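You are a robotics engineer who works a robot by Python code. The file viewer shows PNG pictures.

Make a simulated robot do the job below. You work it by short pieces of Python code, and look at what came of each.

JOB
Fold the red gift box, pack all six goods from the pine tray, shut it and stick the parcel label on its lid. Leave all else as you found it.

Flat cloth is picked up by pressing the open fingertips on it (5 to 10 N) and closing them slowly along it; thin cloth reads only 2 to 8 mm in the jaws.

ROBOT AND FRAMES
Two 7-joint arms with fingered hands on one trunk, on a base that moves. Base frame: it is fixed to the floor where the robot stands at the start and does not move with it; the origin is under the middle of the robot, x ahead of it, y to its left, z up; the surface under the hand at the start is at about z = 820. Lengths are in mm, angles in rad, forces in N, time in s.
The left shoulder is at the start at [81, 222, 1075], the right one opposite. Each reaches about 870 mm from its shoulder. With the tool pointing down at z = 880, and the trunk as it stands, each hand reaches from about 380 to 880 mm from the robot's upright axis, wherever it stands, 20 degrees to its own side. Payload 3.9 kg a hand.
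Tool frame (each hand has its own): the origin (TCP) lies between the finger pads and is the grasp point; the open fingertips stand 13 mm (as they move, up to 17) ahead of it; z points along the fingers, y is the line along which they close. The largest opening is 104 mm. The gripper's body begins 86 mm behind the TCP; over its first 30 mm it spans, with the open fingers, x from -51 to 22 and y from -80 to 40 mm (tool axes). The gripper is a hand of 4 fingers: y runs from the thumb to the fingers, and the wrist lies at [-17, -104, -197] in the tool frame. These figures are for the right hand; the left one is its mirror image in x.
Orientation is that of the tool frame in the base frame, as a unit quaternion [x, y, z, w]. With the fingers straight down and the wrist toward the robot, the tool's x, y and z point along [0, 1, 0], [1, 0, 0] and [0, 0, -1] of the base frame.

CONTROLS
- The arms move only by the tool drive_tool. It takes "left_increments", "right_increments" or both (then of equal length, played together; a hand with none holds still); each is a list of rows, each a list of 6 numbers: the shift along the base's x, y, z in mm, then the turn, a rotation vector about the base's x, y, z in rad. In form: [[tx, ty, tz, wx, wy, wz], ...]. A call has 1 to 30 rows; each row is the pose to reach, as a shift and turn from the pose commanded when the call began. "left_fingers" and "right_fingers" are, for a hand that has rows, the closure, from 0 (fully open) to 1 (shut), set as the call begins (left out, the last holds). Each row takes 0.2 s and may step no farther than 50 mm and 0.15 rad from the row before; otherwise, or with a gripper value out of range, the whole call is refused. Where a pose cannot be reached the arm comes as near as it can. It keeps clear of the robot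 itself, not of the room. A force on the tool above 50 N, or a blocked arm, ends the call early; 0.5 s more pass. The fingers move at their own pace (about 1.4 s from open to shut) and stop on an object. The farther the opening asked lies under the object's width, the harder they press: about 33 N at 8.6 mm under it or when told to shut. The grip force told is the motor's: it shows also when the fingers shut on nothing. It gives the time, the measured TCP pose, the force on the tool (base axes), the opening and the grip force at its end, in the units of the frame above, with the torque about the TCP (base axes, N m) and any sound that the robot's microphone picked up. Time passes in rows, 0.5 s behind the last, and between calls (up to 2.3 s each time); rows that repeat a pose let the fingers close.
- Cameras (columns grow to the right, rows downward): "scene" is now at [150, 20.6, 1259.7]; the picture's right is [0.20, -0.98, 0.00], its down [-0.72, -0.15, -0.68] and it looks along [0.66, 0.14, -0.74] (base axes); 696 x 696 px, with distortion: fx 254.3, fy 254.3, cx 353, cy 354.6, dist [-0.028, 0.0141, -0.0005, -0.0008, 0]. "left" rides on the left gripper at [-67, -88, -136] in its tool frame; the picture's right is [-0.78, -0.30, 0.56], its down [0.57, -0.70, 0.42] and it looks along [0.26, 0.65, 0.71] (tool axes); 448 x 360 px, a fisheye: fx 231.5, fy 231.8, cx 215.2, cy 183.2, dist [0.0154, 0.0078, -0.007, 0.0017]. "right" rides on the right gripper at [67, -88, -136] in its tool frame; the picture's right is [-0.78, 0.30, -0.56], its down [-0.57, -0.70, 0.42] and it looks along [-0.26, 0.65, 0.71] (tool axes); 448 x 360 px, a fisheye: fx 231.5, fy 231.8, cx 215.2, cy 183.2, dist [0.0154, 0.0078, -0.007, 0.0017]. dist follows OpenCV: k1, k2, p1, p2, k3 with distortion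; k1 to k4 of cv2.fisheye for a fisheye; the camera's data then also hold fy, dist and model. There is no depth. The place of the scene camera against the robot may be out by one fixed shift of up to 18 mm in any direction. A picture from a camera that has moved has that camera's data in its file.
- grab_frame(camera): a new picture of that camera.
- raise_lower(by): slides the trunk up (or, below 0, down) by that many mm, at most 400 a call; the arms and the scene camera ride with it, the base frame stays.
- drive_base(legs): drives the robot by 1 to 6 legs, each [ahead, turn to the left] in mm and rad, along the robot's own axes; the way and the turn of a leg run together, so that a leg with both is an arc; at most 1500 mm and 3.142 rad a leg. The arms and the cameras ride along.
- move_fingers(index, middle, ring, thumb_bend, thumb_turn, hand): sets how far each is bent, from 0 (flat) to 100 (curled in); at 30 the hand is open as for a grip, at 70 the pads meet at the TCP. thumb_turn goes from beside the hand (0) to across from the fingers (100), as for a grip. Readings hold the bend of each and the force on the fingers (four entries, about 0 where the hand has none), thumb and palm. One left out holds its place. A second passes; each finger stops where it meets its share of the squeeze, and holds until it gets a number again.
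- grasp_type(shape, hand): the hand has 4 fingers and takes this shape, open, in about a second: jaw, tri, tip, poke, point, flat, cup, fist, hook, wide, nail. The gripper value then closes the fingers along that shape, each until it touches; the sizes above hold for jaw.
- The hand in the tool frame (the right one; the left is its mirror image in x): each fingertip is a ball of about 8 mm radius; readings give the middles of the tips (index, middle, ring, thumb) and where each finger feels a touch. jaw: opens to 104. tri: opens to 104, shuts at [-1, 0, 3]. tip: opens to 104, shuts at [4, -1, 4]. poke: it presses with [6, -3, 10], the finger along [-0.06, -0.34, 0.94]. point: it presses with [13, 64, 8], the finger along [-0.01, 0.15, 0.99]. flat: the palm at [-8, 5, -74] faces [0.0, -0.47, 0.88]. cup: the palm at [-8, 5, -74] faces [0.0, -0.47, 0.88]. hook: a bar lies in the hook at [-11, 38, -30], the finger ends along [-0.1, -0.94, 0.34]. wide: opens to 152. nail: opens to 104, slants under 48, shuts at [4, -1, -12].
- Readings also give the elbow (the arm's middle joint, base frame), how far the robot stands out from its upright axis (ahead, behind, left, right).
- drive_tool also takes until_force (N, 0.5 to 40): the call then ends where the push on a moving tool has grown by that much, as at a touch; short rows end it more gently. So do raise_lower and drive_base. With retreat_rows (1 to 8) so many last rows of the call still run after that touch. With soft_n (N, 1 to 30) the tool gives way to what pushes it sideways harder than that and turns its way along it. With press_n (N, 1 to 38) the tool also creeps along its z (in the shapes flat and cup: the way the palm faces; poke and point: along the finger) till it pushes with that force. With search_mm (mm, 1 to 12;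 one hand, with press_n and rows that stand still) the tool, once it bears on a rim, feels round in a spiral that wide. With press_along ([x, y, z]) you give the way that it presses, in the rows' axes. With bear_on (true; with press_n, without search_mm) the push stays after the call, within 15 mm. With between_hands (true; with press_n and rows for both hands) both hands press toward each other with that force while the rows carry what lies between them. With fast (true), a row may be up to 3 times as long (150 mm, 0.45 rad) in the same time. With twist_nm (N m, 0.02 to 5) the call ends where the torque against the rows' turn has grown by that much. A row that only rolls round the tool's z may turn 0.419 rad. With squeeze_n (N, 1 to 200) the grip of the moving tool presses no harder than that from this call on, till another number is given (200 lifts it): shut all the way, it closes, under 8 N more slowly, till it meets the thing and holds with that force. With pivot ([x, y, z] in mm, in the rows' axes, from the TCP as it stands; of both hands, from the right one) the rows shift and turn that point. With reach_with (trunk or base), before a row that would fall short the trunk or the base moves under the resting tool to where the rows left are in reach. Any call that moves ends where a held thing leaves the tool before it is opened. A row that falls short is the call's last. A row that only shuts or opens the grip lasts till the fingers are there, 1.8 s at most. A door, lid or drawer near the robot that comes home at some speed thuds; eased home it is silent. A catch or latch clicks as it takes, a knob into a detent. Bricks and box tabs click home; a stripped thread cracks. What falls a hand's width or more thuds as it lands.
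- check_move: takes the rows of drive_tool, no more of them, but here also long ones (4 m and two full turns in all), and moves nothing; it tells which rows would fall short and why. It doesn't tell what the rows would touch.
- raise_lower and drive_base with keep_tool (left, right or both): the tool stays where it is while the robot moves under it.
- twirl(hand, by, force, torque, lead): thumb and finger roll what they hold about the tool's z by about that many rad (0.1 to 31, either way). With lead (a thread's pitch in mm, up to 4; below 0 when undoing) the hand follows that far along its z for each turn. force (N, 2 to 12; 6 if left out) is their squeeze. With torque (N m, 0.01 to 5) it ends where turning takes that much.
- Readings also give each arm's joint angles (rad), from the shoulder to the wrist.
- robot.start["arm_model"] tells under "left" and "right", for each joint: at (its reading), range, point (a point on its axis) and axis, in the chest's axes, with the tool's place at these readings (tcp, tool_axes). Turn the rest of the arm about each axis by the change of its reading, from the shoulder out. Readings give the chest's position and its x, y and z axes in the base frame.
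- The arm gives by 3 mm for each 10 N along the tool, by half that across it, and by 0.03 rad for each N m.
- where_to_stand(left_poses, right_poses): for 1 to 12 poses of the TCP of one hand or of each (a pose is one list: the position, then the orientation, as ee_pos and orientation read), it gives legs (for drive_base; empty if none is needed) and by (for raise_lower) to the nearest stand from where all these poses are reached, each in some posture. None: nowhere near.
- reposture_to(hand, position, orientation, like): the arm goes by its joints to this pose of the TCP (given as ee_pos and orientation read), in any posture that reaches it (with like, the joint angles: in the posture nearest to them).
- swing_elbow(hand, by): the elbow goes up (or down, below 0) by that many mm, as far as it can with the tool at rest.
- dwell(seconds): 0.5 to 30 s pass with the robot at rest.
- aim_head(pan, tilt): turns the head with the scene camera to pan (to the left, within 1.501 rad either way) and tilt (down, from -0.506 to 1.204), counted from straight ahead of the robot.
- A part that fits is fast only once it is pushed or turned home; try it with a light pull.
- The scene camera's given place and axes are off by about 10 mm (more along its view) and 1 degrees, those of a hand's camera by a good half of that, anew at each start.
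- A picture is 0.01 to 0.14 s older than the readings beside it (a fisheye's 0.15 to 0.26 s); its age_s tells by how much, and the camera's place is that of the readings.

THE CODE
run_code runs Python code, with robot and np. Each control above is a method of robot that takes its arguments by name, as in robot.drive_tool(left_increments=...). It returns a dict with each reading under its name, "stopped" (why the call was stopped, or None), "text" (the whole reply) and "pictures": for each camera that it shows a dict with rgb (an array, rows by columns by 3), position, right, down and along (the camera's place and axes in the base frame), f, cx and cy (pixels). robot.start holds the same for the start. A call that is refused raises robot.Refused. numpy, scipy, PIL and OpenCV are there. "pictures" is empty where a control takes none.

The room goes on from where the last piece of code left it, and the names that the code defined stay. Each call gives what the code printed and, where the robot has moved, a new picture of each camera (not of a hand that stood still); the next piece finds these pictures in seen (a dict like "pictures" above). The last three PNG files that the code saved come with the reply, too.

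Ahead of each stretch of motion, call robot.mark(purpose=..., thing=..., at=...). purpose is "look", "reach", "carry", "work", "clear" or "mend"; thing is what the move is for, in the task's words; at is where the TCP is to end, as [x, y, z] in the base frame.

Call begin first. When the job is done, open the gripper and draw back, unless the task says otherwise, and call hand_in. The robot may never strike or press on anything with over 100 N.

Request:
begin()

```text
The code runs in /workdir/runs/start0.
t: 0.0
left_ee_pos: [507.0, 345.1, 1090.8]
left_orientation: [0.707, 0.707, 0.0, -0.001]
left_ft_force: [-0.2, 0.3, -0.7]
left_torque: [-0.01, -0.01, 0.05]
left_gripper_width: 103.9
left_gripper_force: 0.0
left_shape: jaw
left_bend: [30.0, 30.0, 30.0, 30.0, 98.0]
left_finger forces: [0.0, 0.1, 0.0, 0.0, 0.0, 0.1]
left_fingertips: [[-11.1, 59.5, 3.6], [10.9, 59.7, 4.2], [34.2, 60.3, -0.3], [-0.2, -60.2, 0.4]]
left_joint angles: [0.578, 1.271, 0.171, 2.126, 1.299, -1.82, 0.637]
left_elbow: [193.0, 486.0, 1036.4]
right_ee_pos: [557.4, -164.6, 1078.2]
right_orientation: [0.707, 0.707, 0.0, 0.0]
right_ft_force: [-0.5, 0.0, 0.0]
right_torque: [0.0, -0.03, -0.01]
right_gripper_width: 103.6
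right_gripper_force: 0.0
right_shape: jaw
right_bend: [30.0, 30.0, 30.0, 30.0, 98.0]
right_finger forces: [0.0, 0.0, 0.0, 0.0, 0.0, 0.1]
right_fingertips: [[12.1, 58.9, 3.0], [-11.3, 59.5, 4.0], [-35.2, 59.5, 0.1], [0.1, -60.4, 1.1]]
right_joint angles: [1.278, 1.194, -0.586, 1.752, -1.88, 1.665, -2.409]
right_elbow: [283.7, -435.4, 1121.0]
trunk travel left (down, up): [-525.0, 415.0]
robot x, y, heading: [0.7, 0.8, 0.002]
stands out: [635.0, 235.0, 566.0, 511.0]
chest position: [-0.2, 1.0, 1071.7]
chest axes: [[1.0, 0.0, -0.0002], [0.0, 1.0, 0.0], [0.0002, 0.0, 1.0]]
head pan, tilt: [0.204, 0.826]
at 0 s; pictures: scene, right, left
```

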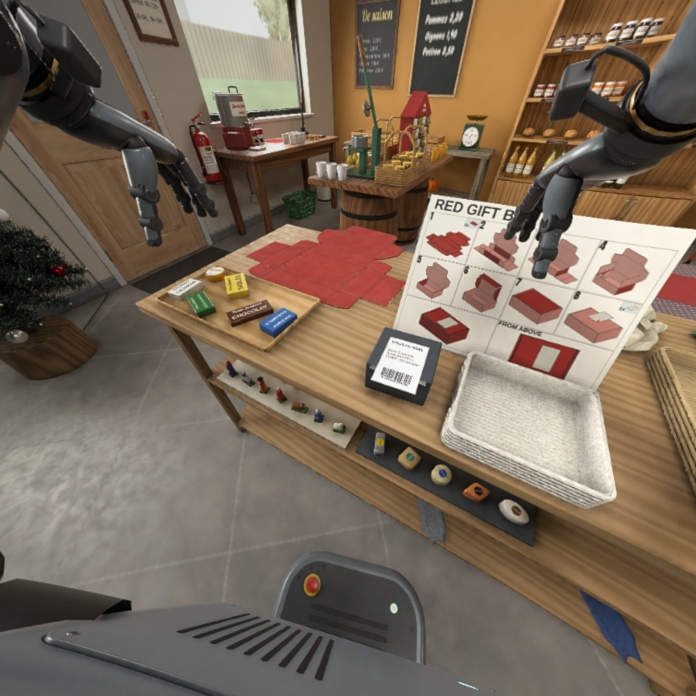

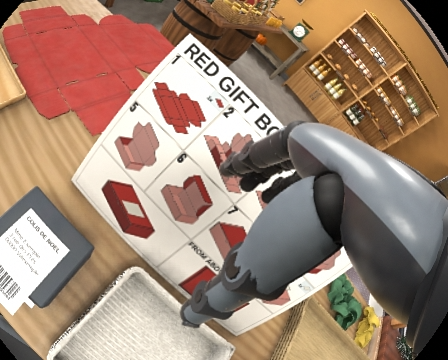

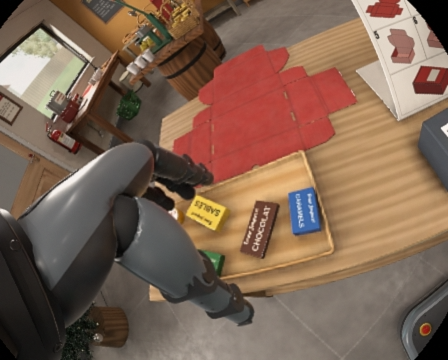

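```python
import numpy as np, cv2, os, json
from PIL import Image
print(os.getcwd())
s=robot.start
print(s.keys())
for k,v in s['pictures'].items():
    print(k,{a:(b if a!='rgb' else b.shape) for a,b in v.items()})
print(s['arm_model'])
def crop(p,x0,y0,x1,y1,k,name):
    im=Image.fromarray(p['rgb'][y0:y1,x0:x1]).resize(((x1-x0)*k,(y1-y0)*k),Image.LANCZOS); im.save(name)
P=s['pictures']
crop(P['scene'],390,180,696,400,4,'a.png')
crop(P['scene'],130,210,450,420,4,'b.png')
crop(P['right'],60,20,360,340,4,'c.png')
```

```text
/workdir/runs/start0
dict_keys(['stopped', 'text', 't', 'left_ee_pos', 'left_orientation', 'left_ft_force', 'left_torque', 'left_gripper_width', 'left_gripper_force', 'left_shape', 'left_bend', 'left_finger forces', 'left_fingertips', 'left_joint angles', 'left_elbow', 'right_ee_pos', 'right_orientation', 'right_ft_force', 'right_torque', 'right_gripper_width', 'right_gripper_force', 'right_shape', 'right_bend', 'right_finger forces', 'right_fingertips', 'right_joint angles', 'right_elbow', 'trunk travel left (down, up)', 'robot x, y, heading', 'stands out', 'chest position', 'chest axes', 'head pan, tilt', 'pictures', 'arm_model'])
scene {'position': array([ 150. ,   20.6, 1259.7]), 'right': array([ 0.2024, -0.9793,  0.    ]), 'down': array([-0.72  , -0.1488, -0.6778]), 'along': array([ 0.6638,  0.1372, -0.7352]), 'f': 254.3, 'cx': 353.0, 'cy': 354.6, 'fy': 254.3, 'dist': array([-0.028 ,  0.0141, -0.0005, -0.0008,  0.    ]), 'model': 'radial', 'age_s': 0.022, 'rgb': (696, 696, 3)}
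right {'position': array([ 468.7,  -98.7, 1215.2]), 'right': array([ 0.2963, -0.7763,  0.5564]), 'down': array([-0.7016, -0.5722, -0.4247]), 'along': array([ 0.648 , -0.2646, -0.7142]), 'f': 231.5, 'cx': 215.2, 'cy': 183.2, 'fy': 231.8, 'dist': array([ 0.0154,  0.0078, -0.007 ,  0.0017]), 'model': 'fisheye', 'age_s': 0.197, 'rgb': (360, 448, 3)}
left {'position': array([ 419.8,  279.1, 1228.5]), 'right': array([-0.2962, -0.7763, -0.5564]), 'down': array([-0.7012,  0.5723, -0.4252]), 'along': array([ 0.6485,  0.2642, -0.7138]), 'f': 231.5, 'cx': 215.2, 'cy': 183.2, 'fy': 231.8, 'dist': array([ 0.0154,  0.0078, -0.007 ,  0.0017]), 'model': 'fisheye', 'age_s': 0.221, 'rgb': (360, 448, 3)}
{'left': {'at': [0.57701, 1.27043, 0.17069, 2.12633, 1.29765, -1.81968, 0.63652], 'range': [[-1.15192, 2.96706], [-0.40143, 2.56563], [-2.56563, 2.56563], [0.03491, 2.51327], [-2.86234, 2.86234], [-2.00713, 2.00713], [-3.00197, 3.00197]], 'point': [[69.8, 153.5, 0.1], [81.0, 222.0, 3.3], [107.8, 302.5, -14.8], [192.5, 487.4, -37.5], [263.8, 446.4, 40.1], [402.9, 362.4, 216.5], [436.0, 362.4, 172.5]], 'axis': [[0.0001, -0.9553, -0.2956], [0.838, -0.1612, 0.5212], [-0.3082, -0.9282, 0.2084], [0.5861, -0.3578, -0.727], [-0.4741, 0.5761, -0.6658], [-0.4747, -0.8041, -0.3578], [-0.6019, 0.0, 0.7985]], 'slides': [False, False, False, False, False, False, False], 'tcp': [507.3, 345.6, 19.9], 'tool_axes': [[0.0, 1.0, 0.0], [1.0, 0.0, 0.0002], [0.0002, 0.0, -1.0]]}, 'right': {'at': [1.27688, 1.19363, -0.58695, 1.75283, -1.87989, 1.66417, -2.40943], 'range': [[-1.15192, 2.96706], [-0.40143, 2.56563], [-2.56563, 2.56563], [0.03491, 2.51327], [-2.86234, 2.86234], [-2.00713, 2.00713], [-3.00197, 3.00197]], 'point': [[69.8, -153.6, 0.1], [89.5, -218.8, 14.0], [141.5, -288.0, 19.0], [282.4, -433.8, 46.6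], [361.8, -381.7, 107.9], [452.9, -181.7, 203.7], [486.0, -181.7, 159.8]], 'axis': [[-0.0001, -0.9554, 0.2955], [-0.2895, -0.2828, -0.9144], [0.5996, -0.7982, 0.057], [-0.4609, -0.2862, 0.8401], [0.5349, 0.6657, 0.5203], [-0.5344, 0.7436, -0.402], [0.6017, 0.0006, -0.7987]], 'slides': [False, False, False, False, False, False, False], 'tcp': [557.3, -164.8, 7.2], 'tool_axes': [[-0.0006, 1.0, 0.0004], [1.0, 0.0006, -0.0001], [-0.0001, 0.0004, -1.0]]}}
at 0 s; pictures: a.png, b.png, c.png
```

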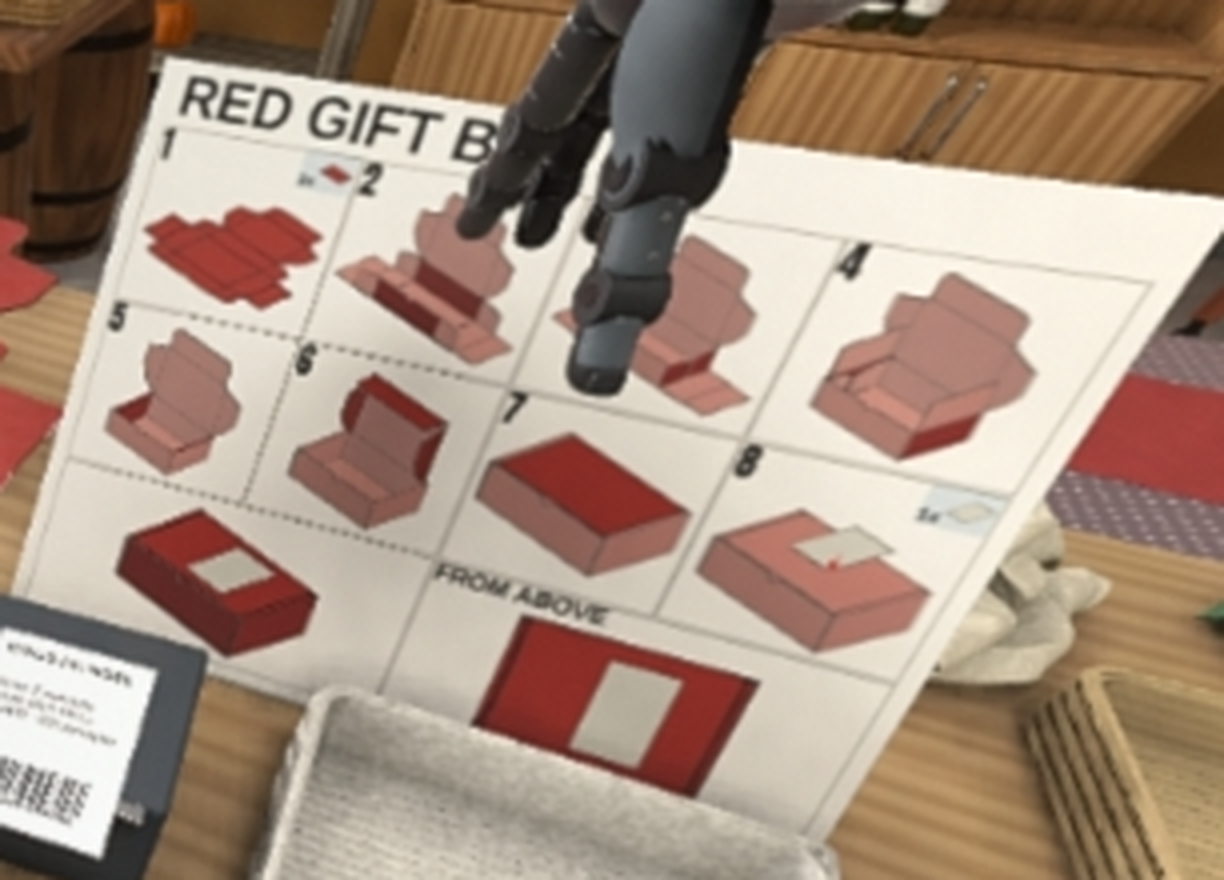

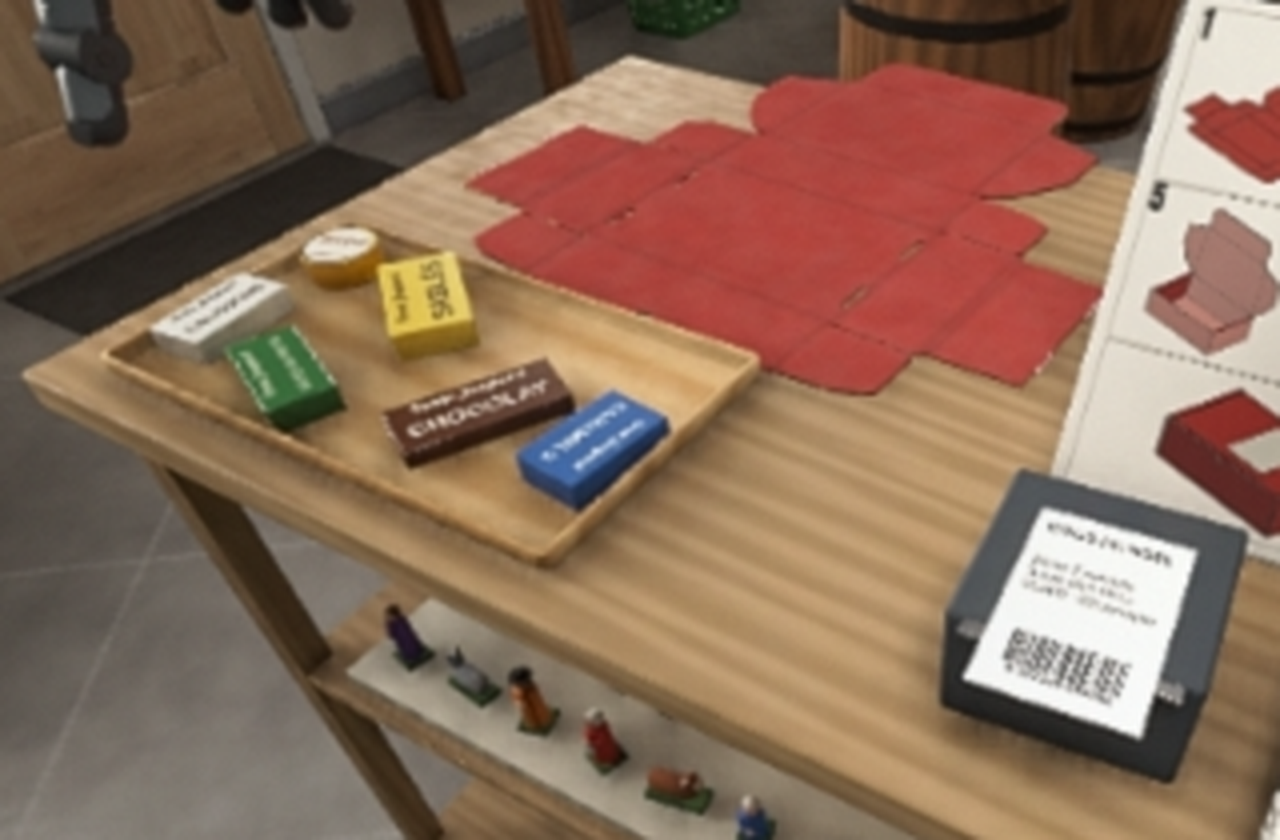

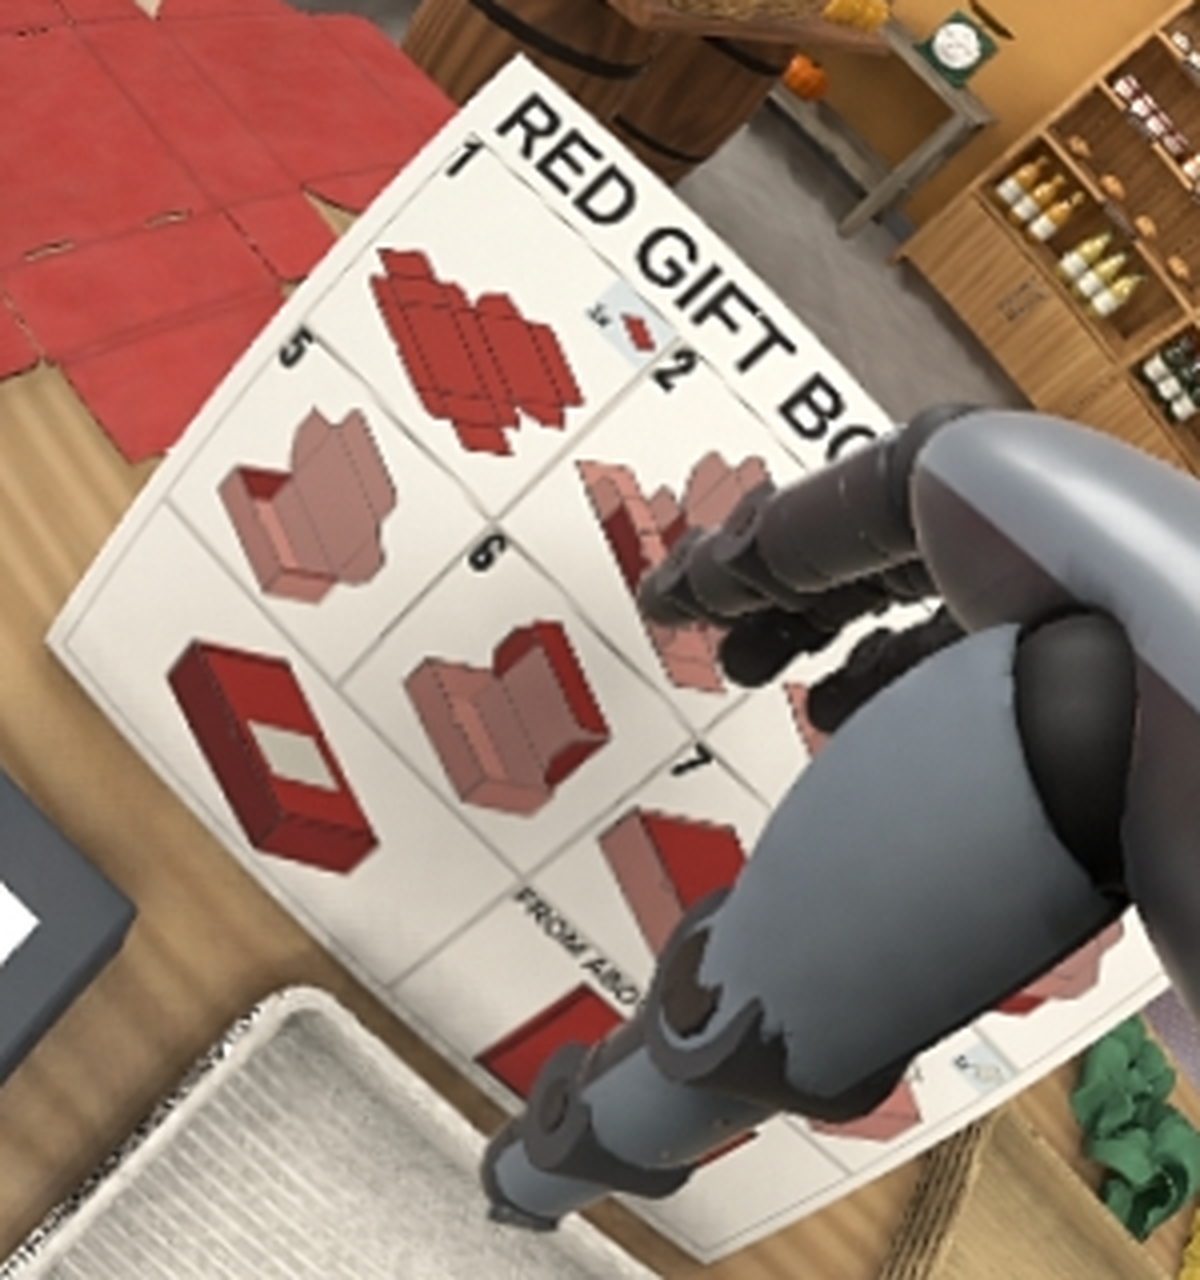

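```python
from scipy.spatial.transform import Rotation as Rot
from PIL import ImageDraw
def Kof(p): return np.array([[p['f'],0,p['cx']],[0,p.get('fy',p['f']),p['cy']],[0,0,1.]])
def proj(p,X):
    X=np.asarray(X,float); sh=X.shape[:-1]; X=X.reshape(-1,3)
    R=np.array([p['right'],p['down'],p['along']])
    c=(X-p['position'])@R.T
    d=np.array(p['dist'],float)
    if p['model']=='fisheye':
        r=np.hypot(c[:,0],c[:,1]); th=np.arctan2(r,c[:,2])
        td=th*(1+d[0]*th**2+d[1]*th**4+d[2]*th**6+d[3]*th**8)
        x=c[:,0]/np.maximum(r,1e-9)*td; y=c[:,1]/np.maximum(r,1e-9)*td
    else:
        z=np.where(c[:,2]>1,c[:,2],np.nan)
        a=c[:,0]/z;b=c[:,1]/z;r2=a*a+b*b
        k=1+d[0]*r2+d[1]*r2**2+d[4]*r2**3
        x=a*k+2*d[2]*a*b+d[3]*(r2+2*a*a); y=b*k+d[2]*(r2+2*b*b)+2*d[3]*a*b
    return np.stack([p['f']*x+p['cx'],p['fy']*y+p['cy']],-1).reshape(sh+(2,))
def ray(p,u,v):
    pt=np.array([[[u,v]]],float); d=np.array(p['dist'],float)
    if p['model']=='fisheye':
        x=(u-p['cx'])/p['f']; y=(v-p['cy'])/p['fy']; td=np.hypot(x,y); th=td
        for i in range(20): th=td/(1+d[0]*th**2+d[1]*th**4+d[2]*th**6+d[3]*th**8)
        c=np.array([x/td*np.sin(th),y/td*np.sin(th),np.cos(th)])
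    else:
        q=cv2.undistortPointsIter(pt,Kof(p),d,None,None,(cv2.TERM_CRITERIA_COUNT,50,0))[0,0] if hasattr(cv2,'undistortPointsIter') else cv2.undistortPoints(pt,Kof(p),d)[0,0]
        c=np.array([q[0],q[1],1.]); c/=np.linalg.norm(c)
    return c@np.array([p['right'],p['down'],p['along']])
def onz(p,u,v,z):
    r=ray(p,u,v); return p['position']+r*(z-p['position'][2])/r[2]
def tri(obs):
    A=np.zeros((3,3));b=np.zeros(3)
    for p,u,v in obs:
        r=ray(p,u,v);M=np.eye(3)-np.outer(r,r);A+=M;b+=M@p['position']
    X=np.linalg.solve(A,b)
    return X,[np.round(proj(p,X)-[u,v],1) for p,u,v in obs]
def ortho(p,x0,x1,y0,y1,z,k,name,grid=50):
    # image up=+x, left=+y
    xs=np.arange(x1,x0,-1/k); ys=np.arange(y1,y0,-1/k)
    Y,X=np.meshgrid(ys,xs)
    uv=proj(p,np.stack([X,Y,np.full_like(X,z)],-1)).astype(np.float32)
    im=cv2.remap(p['rgb'],uv[...,0],uv[...,1],cv2.INTER_CUBIC)
    I=Image.fromarray(im);D=ImageDraw.Draw(I)
    if grid:
        for x in range(int(np.ceil(x0/grid))*grid,int(x1),grid):
            D.text((2,(x1-x)*k-5),str(x),fill=(0,255,255))
            for y in range(int(np.ceil(y0/grid))*grid,int(y1),grid):
                u,v=(y1-y)*k,(x1-x)*k
                D.line([(u-3,v),(u+3,v)],fill=(0,255,255));D.line([(u,v-3),(u,v+3)],fill=(0,255,255))
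        for y in range(int(np.ceil(y0/grid))*grid,int(y1),grid): D.text(((y1-y)*k-8,2),str(y),fill=(0,255,255))
    I.save(name); return im
ortho(P['scene'],200,1300,-500,900,820,0.9,'a.png',100)
ortho(P['left'],200,1300,-500,900,820,0.9,'b.png',100)
ortho(P['right'],200,1300,-500,900,820,0.9,'c.png',100)
```

```text
at 0 s; pictures: a.png, b.png, c.png
```

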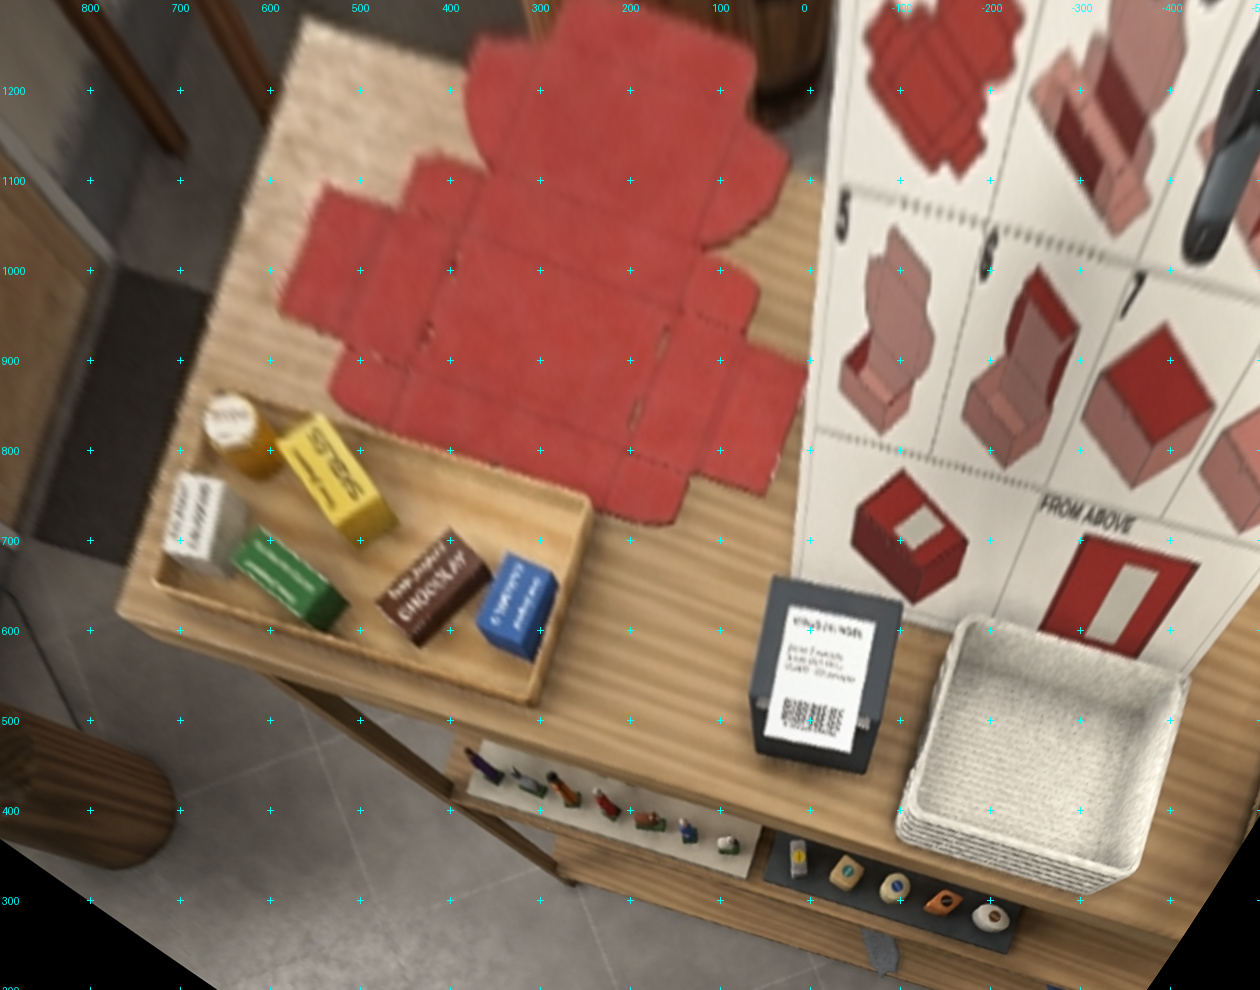

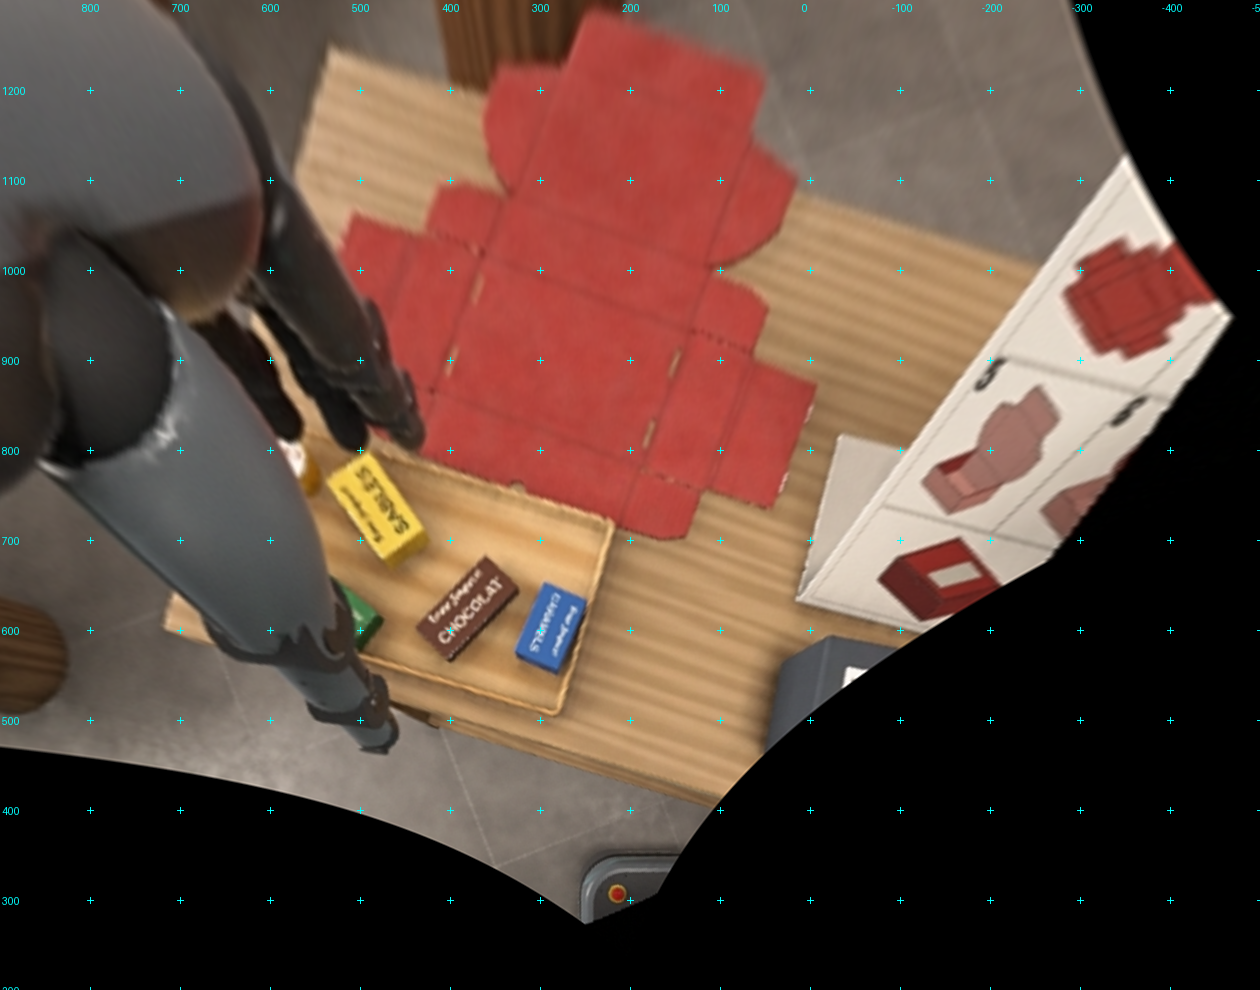

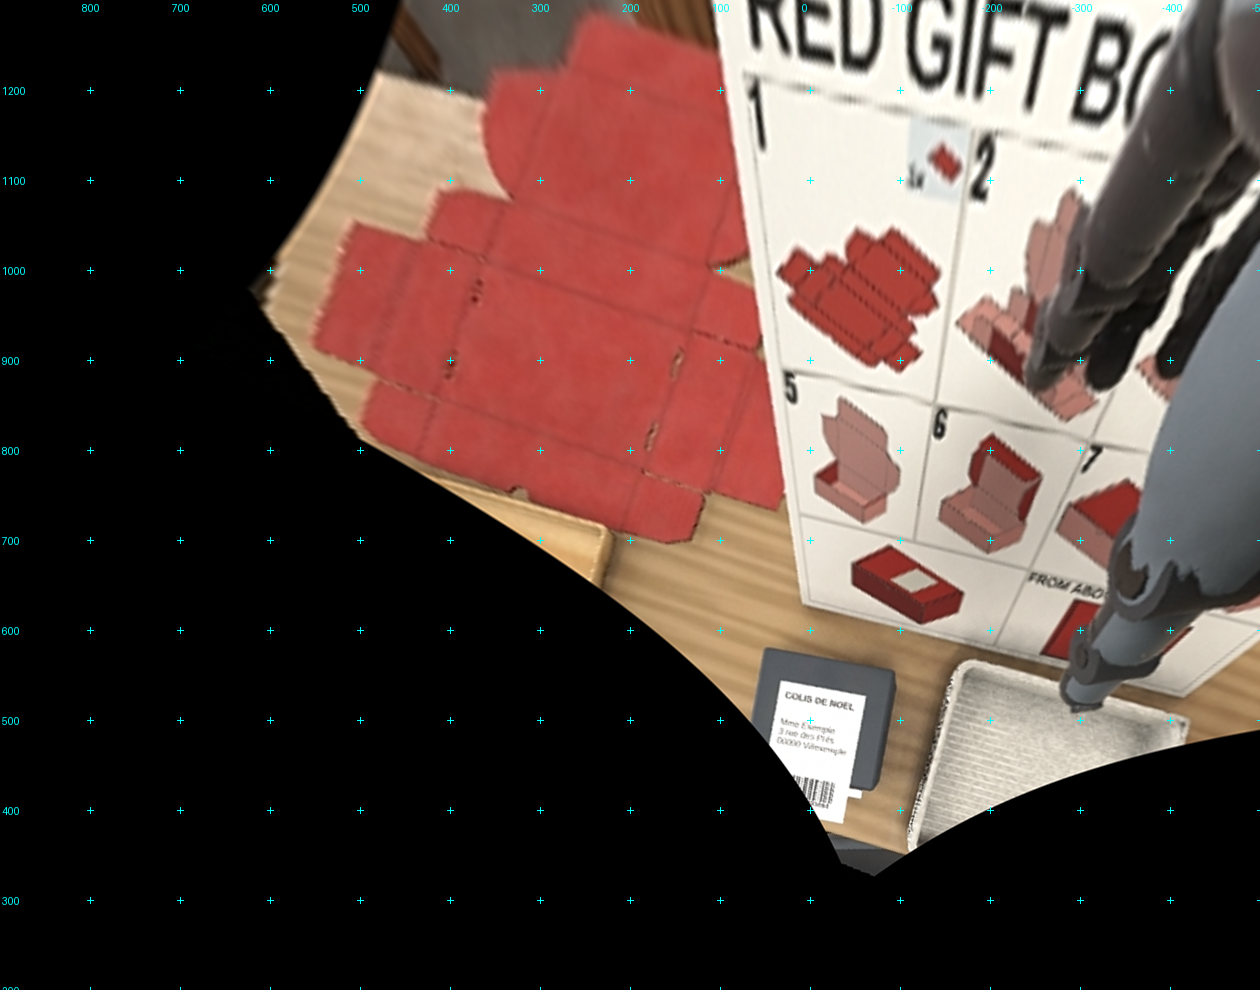

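```python
np.set_printoptions(precision=1,suppress=True)
S,L,Rr=P['scene'],P['left'],P['right']
print('board TL',tri([(S,431.3,194.5),(Rr,190,33.5)]))
print('board BL',tri([(L,397,119),(Rr,72,180)]))
print('estop',tri([(S,313,584),(L,425,329)]))
X,_=tri([(S,313,584),(L,425,329)])
for uv in [(275,620),(285,580),(305,555),(330,551),(390,570),(415,595),(425,650)]:
    print(uv,onz(S,*uv,X[2]))
for uv in [(149,297),(250,290),(350,280),(400,262),(440,248)]:
    print('edge',uv,onz(L,*uv,820))
for uv in [(136,303),(300,393),(500,512),(690,633),(287,224)]:
    print('edge S',uv,onz(S,*uv,820))
print('leg foot',onz(S,243,431,0),'tree',onz(S,60,380,0),onz(S,95,360,0), 'barrel',onz(S,380,255,0))
crop(L,140,20,448,320,4,'a.png')
crop(S,0,280,696,696,2,'b.png')
```

```text
board TL (array([ 789.6,  -22. , 1089.7]), [array([0.8, 3.1]), array([ 0.7, -4.2])])
board BL (array([637.5,   9.4, 811.5]), [array([1.2, 1.2]), array([ 0.8, -1.7])])
estop (array([138.2, 130.5, 239. ]), [array([ 3.4, -3.2]), array([-0.7,  3.2])])
(275, 620) [ 36.7 219.6 239. ]
(285, 580) [120.7 224.2 239. ]
(305, 555) [190.1 184.6 239. ]
(330, 551) [216.1 109.3 239. ]
(390, 570) [208.  -84.6 239. ]
(415, 595) [ 166.6 -162.7  239. ]
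(425, 650) [  66.6 -192.4  239. ]
edge (149, 297) [610.4 717.5 820. ]
edge (250, 290) [520.7 449.2 820. ]
edge (350, 280) [447.8 281.8 820. ]
edge (400, 262) [424.6 197.  820. ]
edge (440, 248) [399.4 127.3 820. ]
edge S (136, 303) [619.5 767.3 820. ]
edge S (300, 393) [419.1 188.1 820. ]
edge S (500, 512) [ 275.  -180.6  820. ]
edge S (690, 633) [ 197.6 -367.   820. ]
edge S (287, 224) [1273.4  557.4  820. ]
leg foot [629.6 715.    0. ] tree [ 706.6 1996.1    0. ] [ 889.3 1933.2    0. ] barrel [2752.9  265.6    0. ]
at 0 s; pictures: a.png, b.png
```

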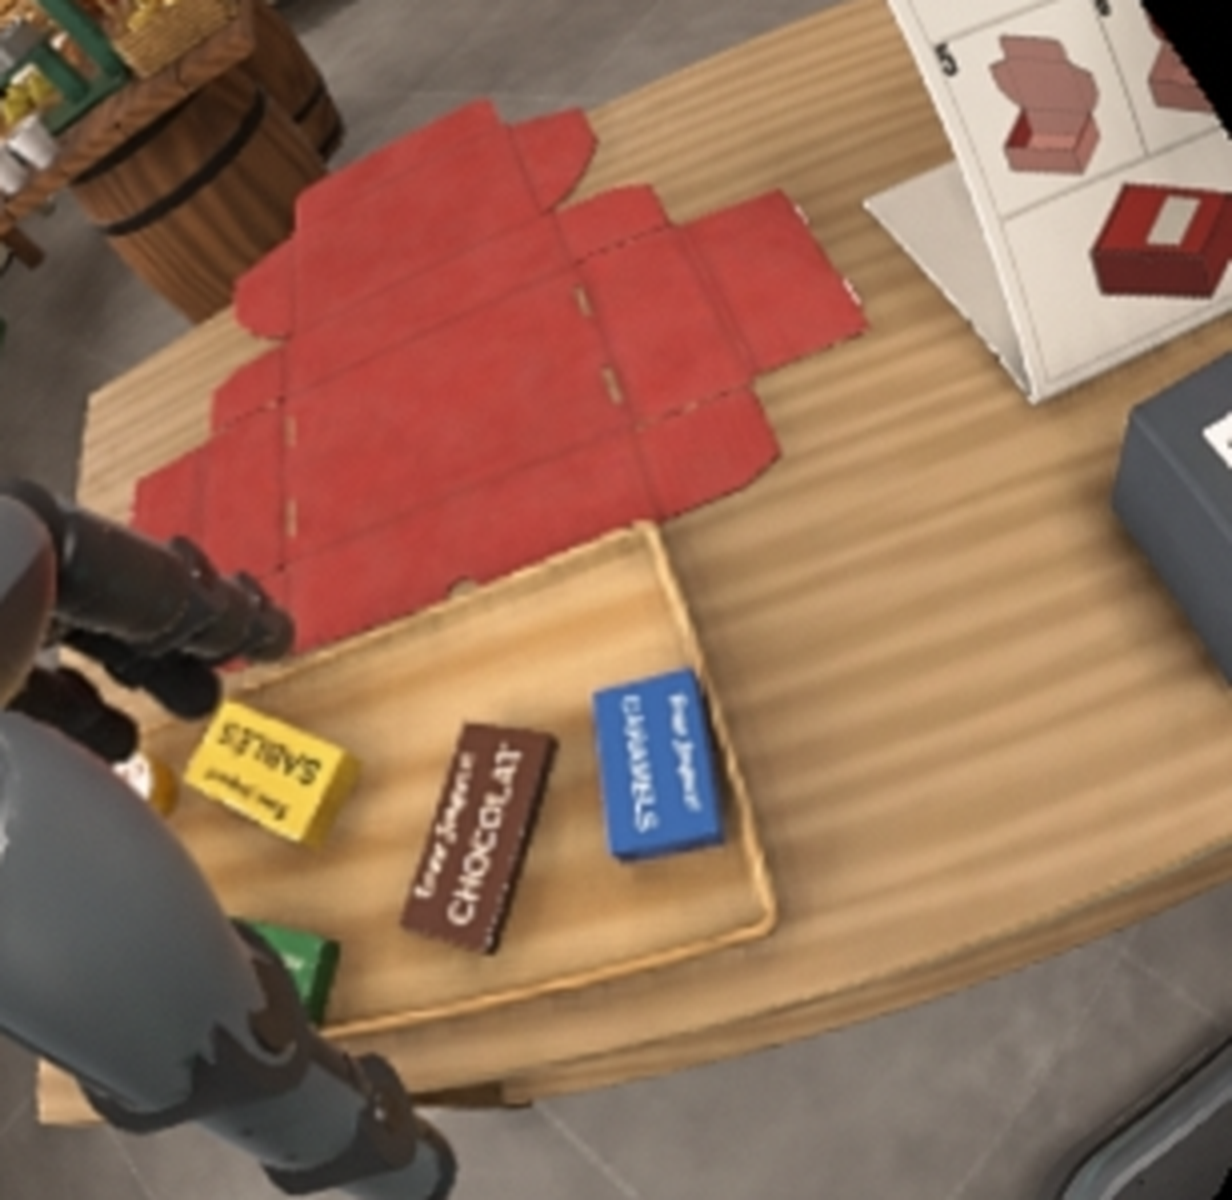

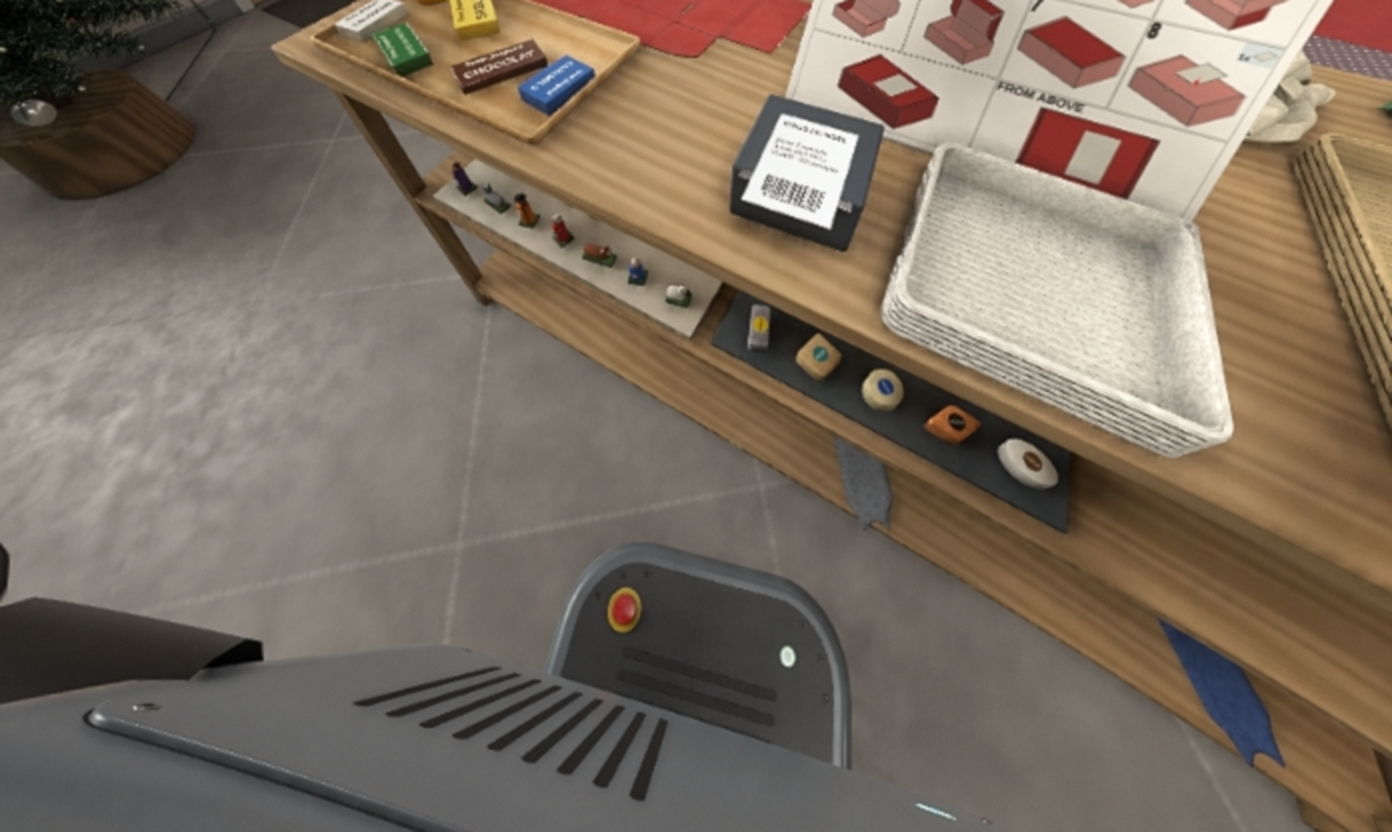

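```python
robot.mark(purpose="reach",thing="red gift box",at=[840,660,1090])
r=robot.drive_base(legs=[[0,1.222],[564,0],[0,-1.571],[50,0]])
print(r['text'])
r=robot.aim_head(pan=0.0,tilt=0.80)
print(r['text'])
```

```text
t: 11.2
left_ee_pos: [818.8, 697.9, 1092.7]
left_orientation: [0.808, 0.589, 0.0, 0.001]
left_ft_force: [0.3, 1.3, -0.9]
left_torque: [0.0, 0.01, 0.03]
left_gripper_width: 103.9
left_gripper_force: 0.2
left_shape: jaw
left_bend: [30.0, 30.0, 30.0, 30.0, 98.0]
left_finger forces: [0.1, 0.1, 0.1, 0.0, 0.0, 0.0]
left_fingertips: [[-11.1, 59.5, 3.6], [10.9, 59.7, 4.2], [34.2, 60.3, -0.3], [-0.2, -60.2, 0.4]]
left_joint angles: [0.576, 1.271, 0.173, 2.126, 1.299, -1.82, 0.635]
left_elbow: [564.0, 928.3, 1035.3]
right_ee_pos: [710.7, 195.8, 1079.5]
right_orientation: [0.808, 0.589, 0.0, 0.001]
right_ft_force: [-0.8, -0.7, 1.0]
right_torque: [-0.03, -0.02, -0.02]
right_gripper_width: 103.8
right_gripper_force: 0.0
right_shape: jaw
right_bend: [30.0, 30.0, 30.0, 30.0, 98.0]
right_finger forces: [0.1, 0.0, 0.1, 0.1, 0.1, 0.1]
right_fingertips: [[12.1, 58.9, 3.0], [-11.3, 59.5, 4.0], [-35.5, 60.3, 0.2], [0.1, -60.4, 1.1]]
right_joint angles: [1.278, 1.192, -0.588, 1.752, -1.88, 1.663, -2.409]
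right_elbow: [367.3, 24.1, 1120.3]
trunk travel left (down, up): [-525.0, 415.0]
robot x, y, heading: [231.2, 523.2, -0.313]
stands out: [634.0, 243.0, 566.0, 511.0]
chest position: [229.4, 524.0, 1073.2]
chest axes: [[0.9521, -0.3058, 0.0015], [0.3058, 0.9521, 0.0], [-0.0014, 0.0005, 1.0]]
head pan, tilt: [0.204, 0.826]
t: 12.4
left_ee_pos: [819.8, 697.4, 1092.2]
left_orientation: [0.808, 0.589, 0.0, 0.0]
left_ft_force: [-0.3, -0.6, -0.1]
left_torque: [0.02, -0.03, 0.0]
left_gripper_width: 103.9
left_gripper_force: 0.1
left_shape: jaw
left_bend: [30.0, 30.0, 30.0, 30.0, 98.0]
left_finger forces: [0.0, 0.1, 0.0, 0.0, 0.1, 0.1]
left_fingertips: [[-11.1, 59.5, 3.6], [10.9, 59.7, 4.2], [34.2, 60.3, -0.3], [-0.2, -60.2, 0.4]]
left_joint angles: [0.576, 1.271, 0.173, 2.126, 1.299, -1.82, 0.635]
left_elbow: [564.0, 928.3, 1035.3]
right_ee_pos: [712.6, 195.5, 1078.8]
right_orientation: [0.808, 0.589, 0.0, 0.001]
right_ft_force: [-0.1, -0.4, 1.2]
right_torque: [-0.03, 0.02, 0.03]
right_gripper_width: 103.8
right_gripper_force: 0.1
right_shape: jaw
right_bend: [30.0, 30.0, 30.0, 30.0, 98.0]
right_finger forces: [0.1, 0.0, 0.0, 0.0, 0.0, 0.0]
right_fingertips: [[12.1, 58.9, 3.0], [-11.3, 59.5, 4.0], [-35.5, 60.3, 0.2], [0.1, -60.4, 1.1]]
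right_joint angles: [1.278, 1.194, -0.588, 1.752, -1.88, 1.663, -2.409]
right_elbow: [367.3, 24.1, 1120.3]
trunk travel left (down, up): [-525.0, 415.0]
robot x, y, heading: [231.2, 523.2, -0.313]
stands out: [635.0, 243.0, 566.0, 511.0]
chest position: [231.3, 522.6, 1072.0]
chest axes: [[0.9521, -0.3059, -0.0001], [0.3059, 0.9521, 0.0], [0.0001, 0.0, 1.0]]
head pan, tilt: [-0.002, 0.801]
at 12 s; pictures: scene, right, left
```

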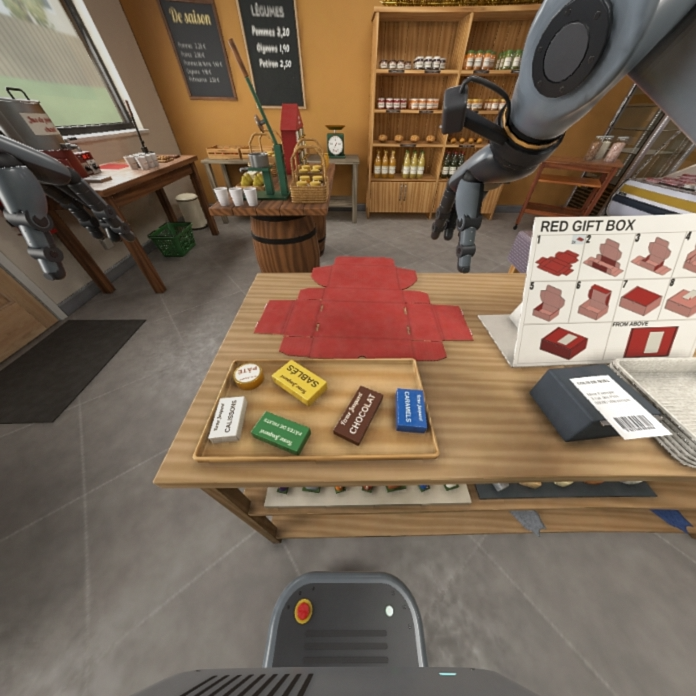

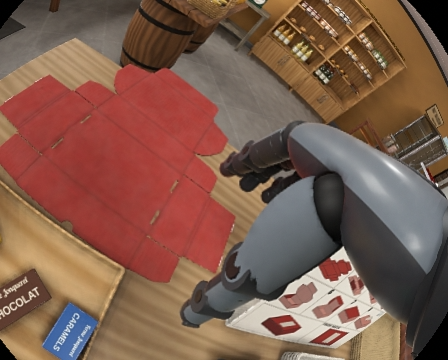

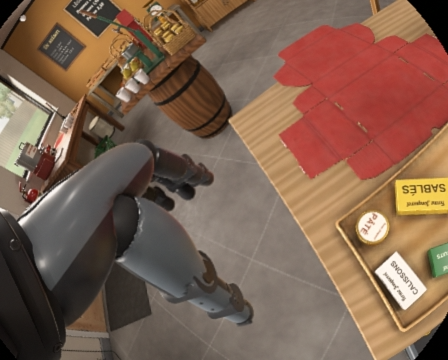

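```python
LAST=r
O=np.array([896.,274.,820.]); HB=-0.34
def Rz(a): return np.array([[np.cos(a),-np.sin(a),0],[np.sin(a),np.cos(a),0],[0,0,1.]])
def W(p): return np.asarray(p,float)@Rz(HB).T+O
def B(p): return (np.asarray(p,float)-O)@Rz(HB)
def orthoB(p,x0,x1,y0,y1,z,k,name,grid=50,enh=False):
    xs=x1-np.arange(int((x1-x0)*k))/k; ys=y1-np.arange(int((y1-y0)*k))/k
    Y,X=np.meshgrid(ys,xs)
    uv=proj(p,W(np.stack([X,Y,np.full_like(X,z)],-1))).astype(np.float32)
    im=cv2.remap(p['rgb'],uv[...,0],uv[...,1],cv2.INTER_CUBIC)
    if enh:
        f=im.astype(float); im=np.clip(f+2.0*(f-cv2.GaussianBlur(f,(0,0),6*k)),0,255).astype(np.uint8)
    I=Image.fromarray(im);D=ImageDraw.Draw(I)
    if grid:
        for x in range(int(np.ceil(x0/grid))*grid,int(x1),grid):
            D.text((2,(x1-x)*k-5),str(x),fill=(0,255,255))
            for y in range(int(np.ceil(y0/grid))*grid,int(y1),grid):
                u,v=(y1-y)*k,(x1-x)*k
                D.line([(u-3,v),(u+3,v)],fill=(0,255,255));D.line([(u,v-3),(u,v+3)],fill=(0,255,255))
        for y in range(int(np.ceil(y0/grid))*grid,int(y1),grid): D.text(((y1-y)*k-8,2),str(y),fill=(0,255,255))
    I.save(name); return im
P1=dict(seen)
for n,c in zip('abc',['scene','left','right']):
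    orthoB(P1[c],-250,420,-330,330,0,2,n+'.png',enh=True)
print({c:B(P1[c]['position']) for c in P1})
```

```text
{'scene': array([-555.7,   18. ,  442.3]), 'right': array([-237.2,  -70.5,  395.5]), 'left': array([-298.8,  306.3,  407.5])}
at 12 s; pictures: a.png, b.png, c.png
```

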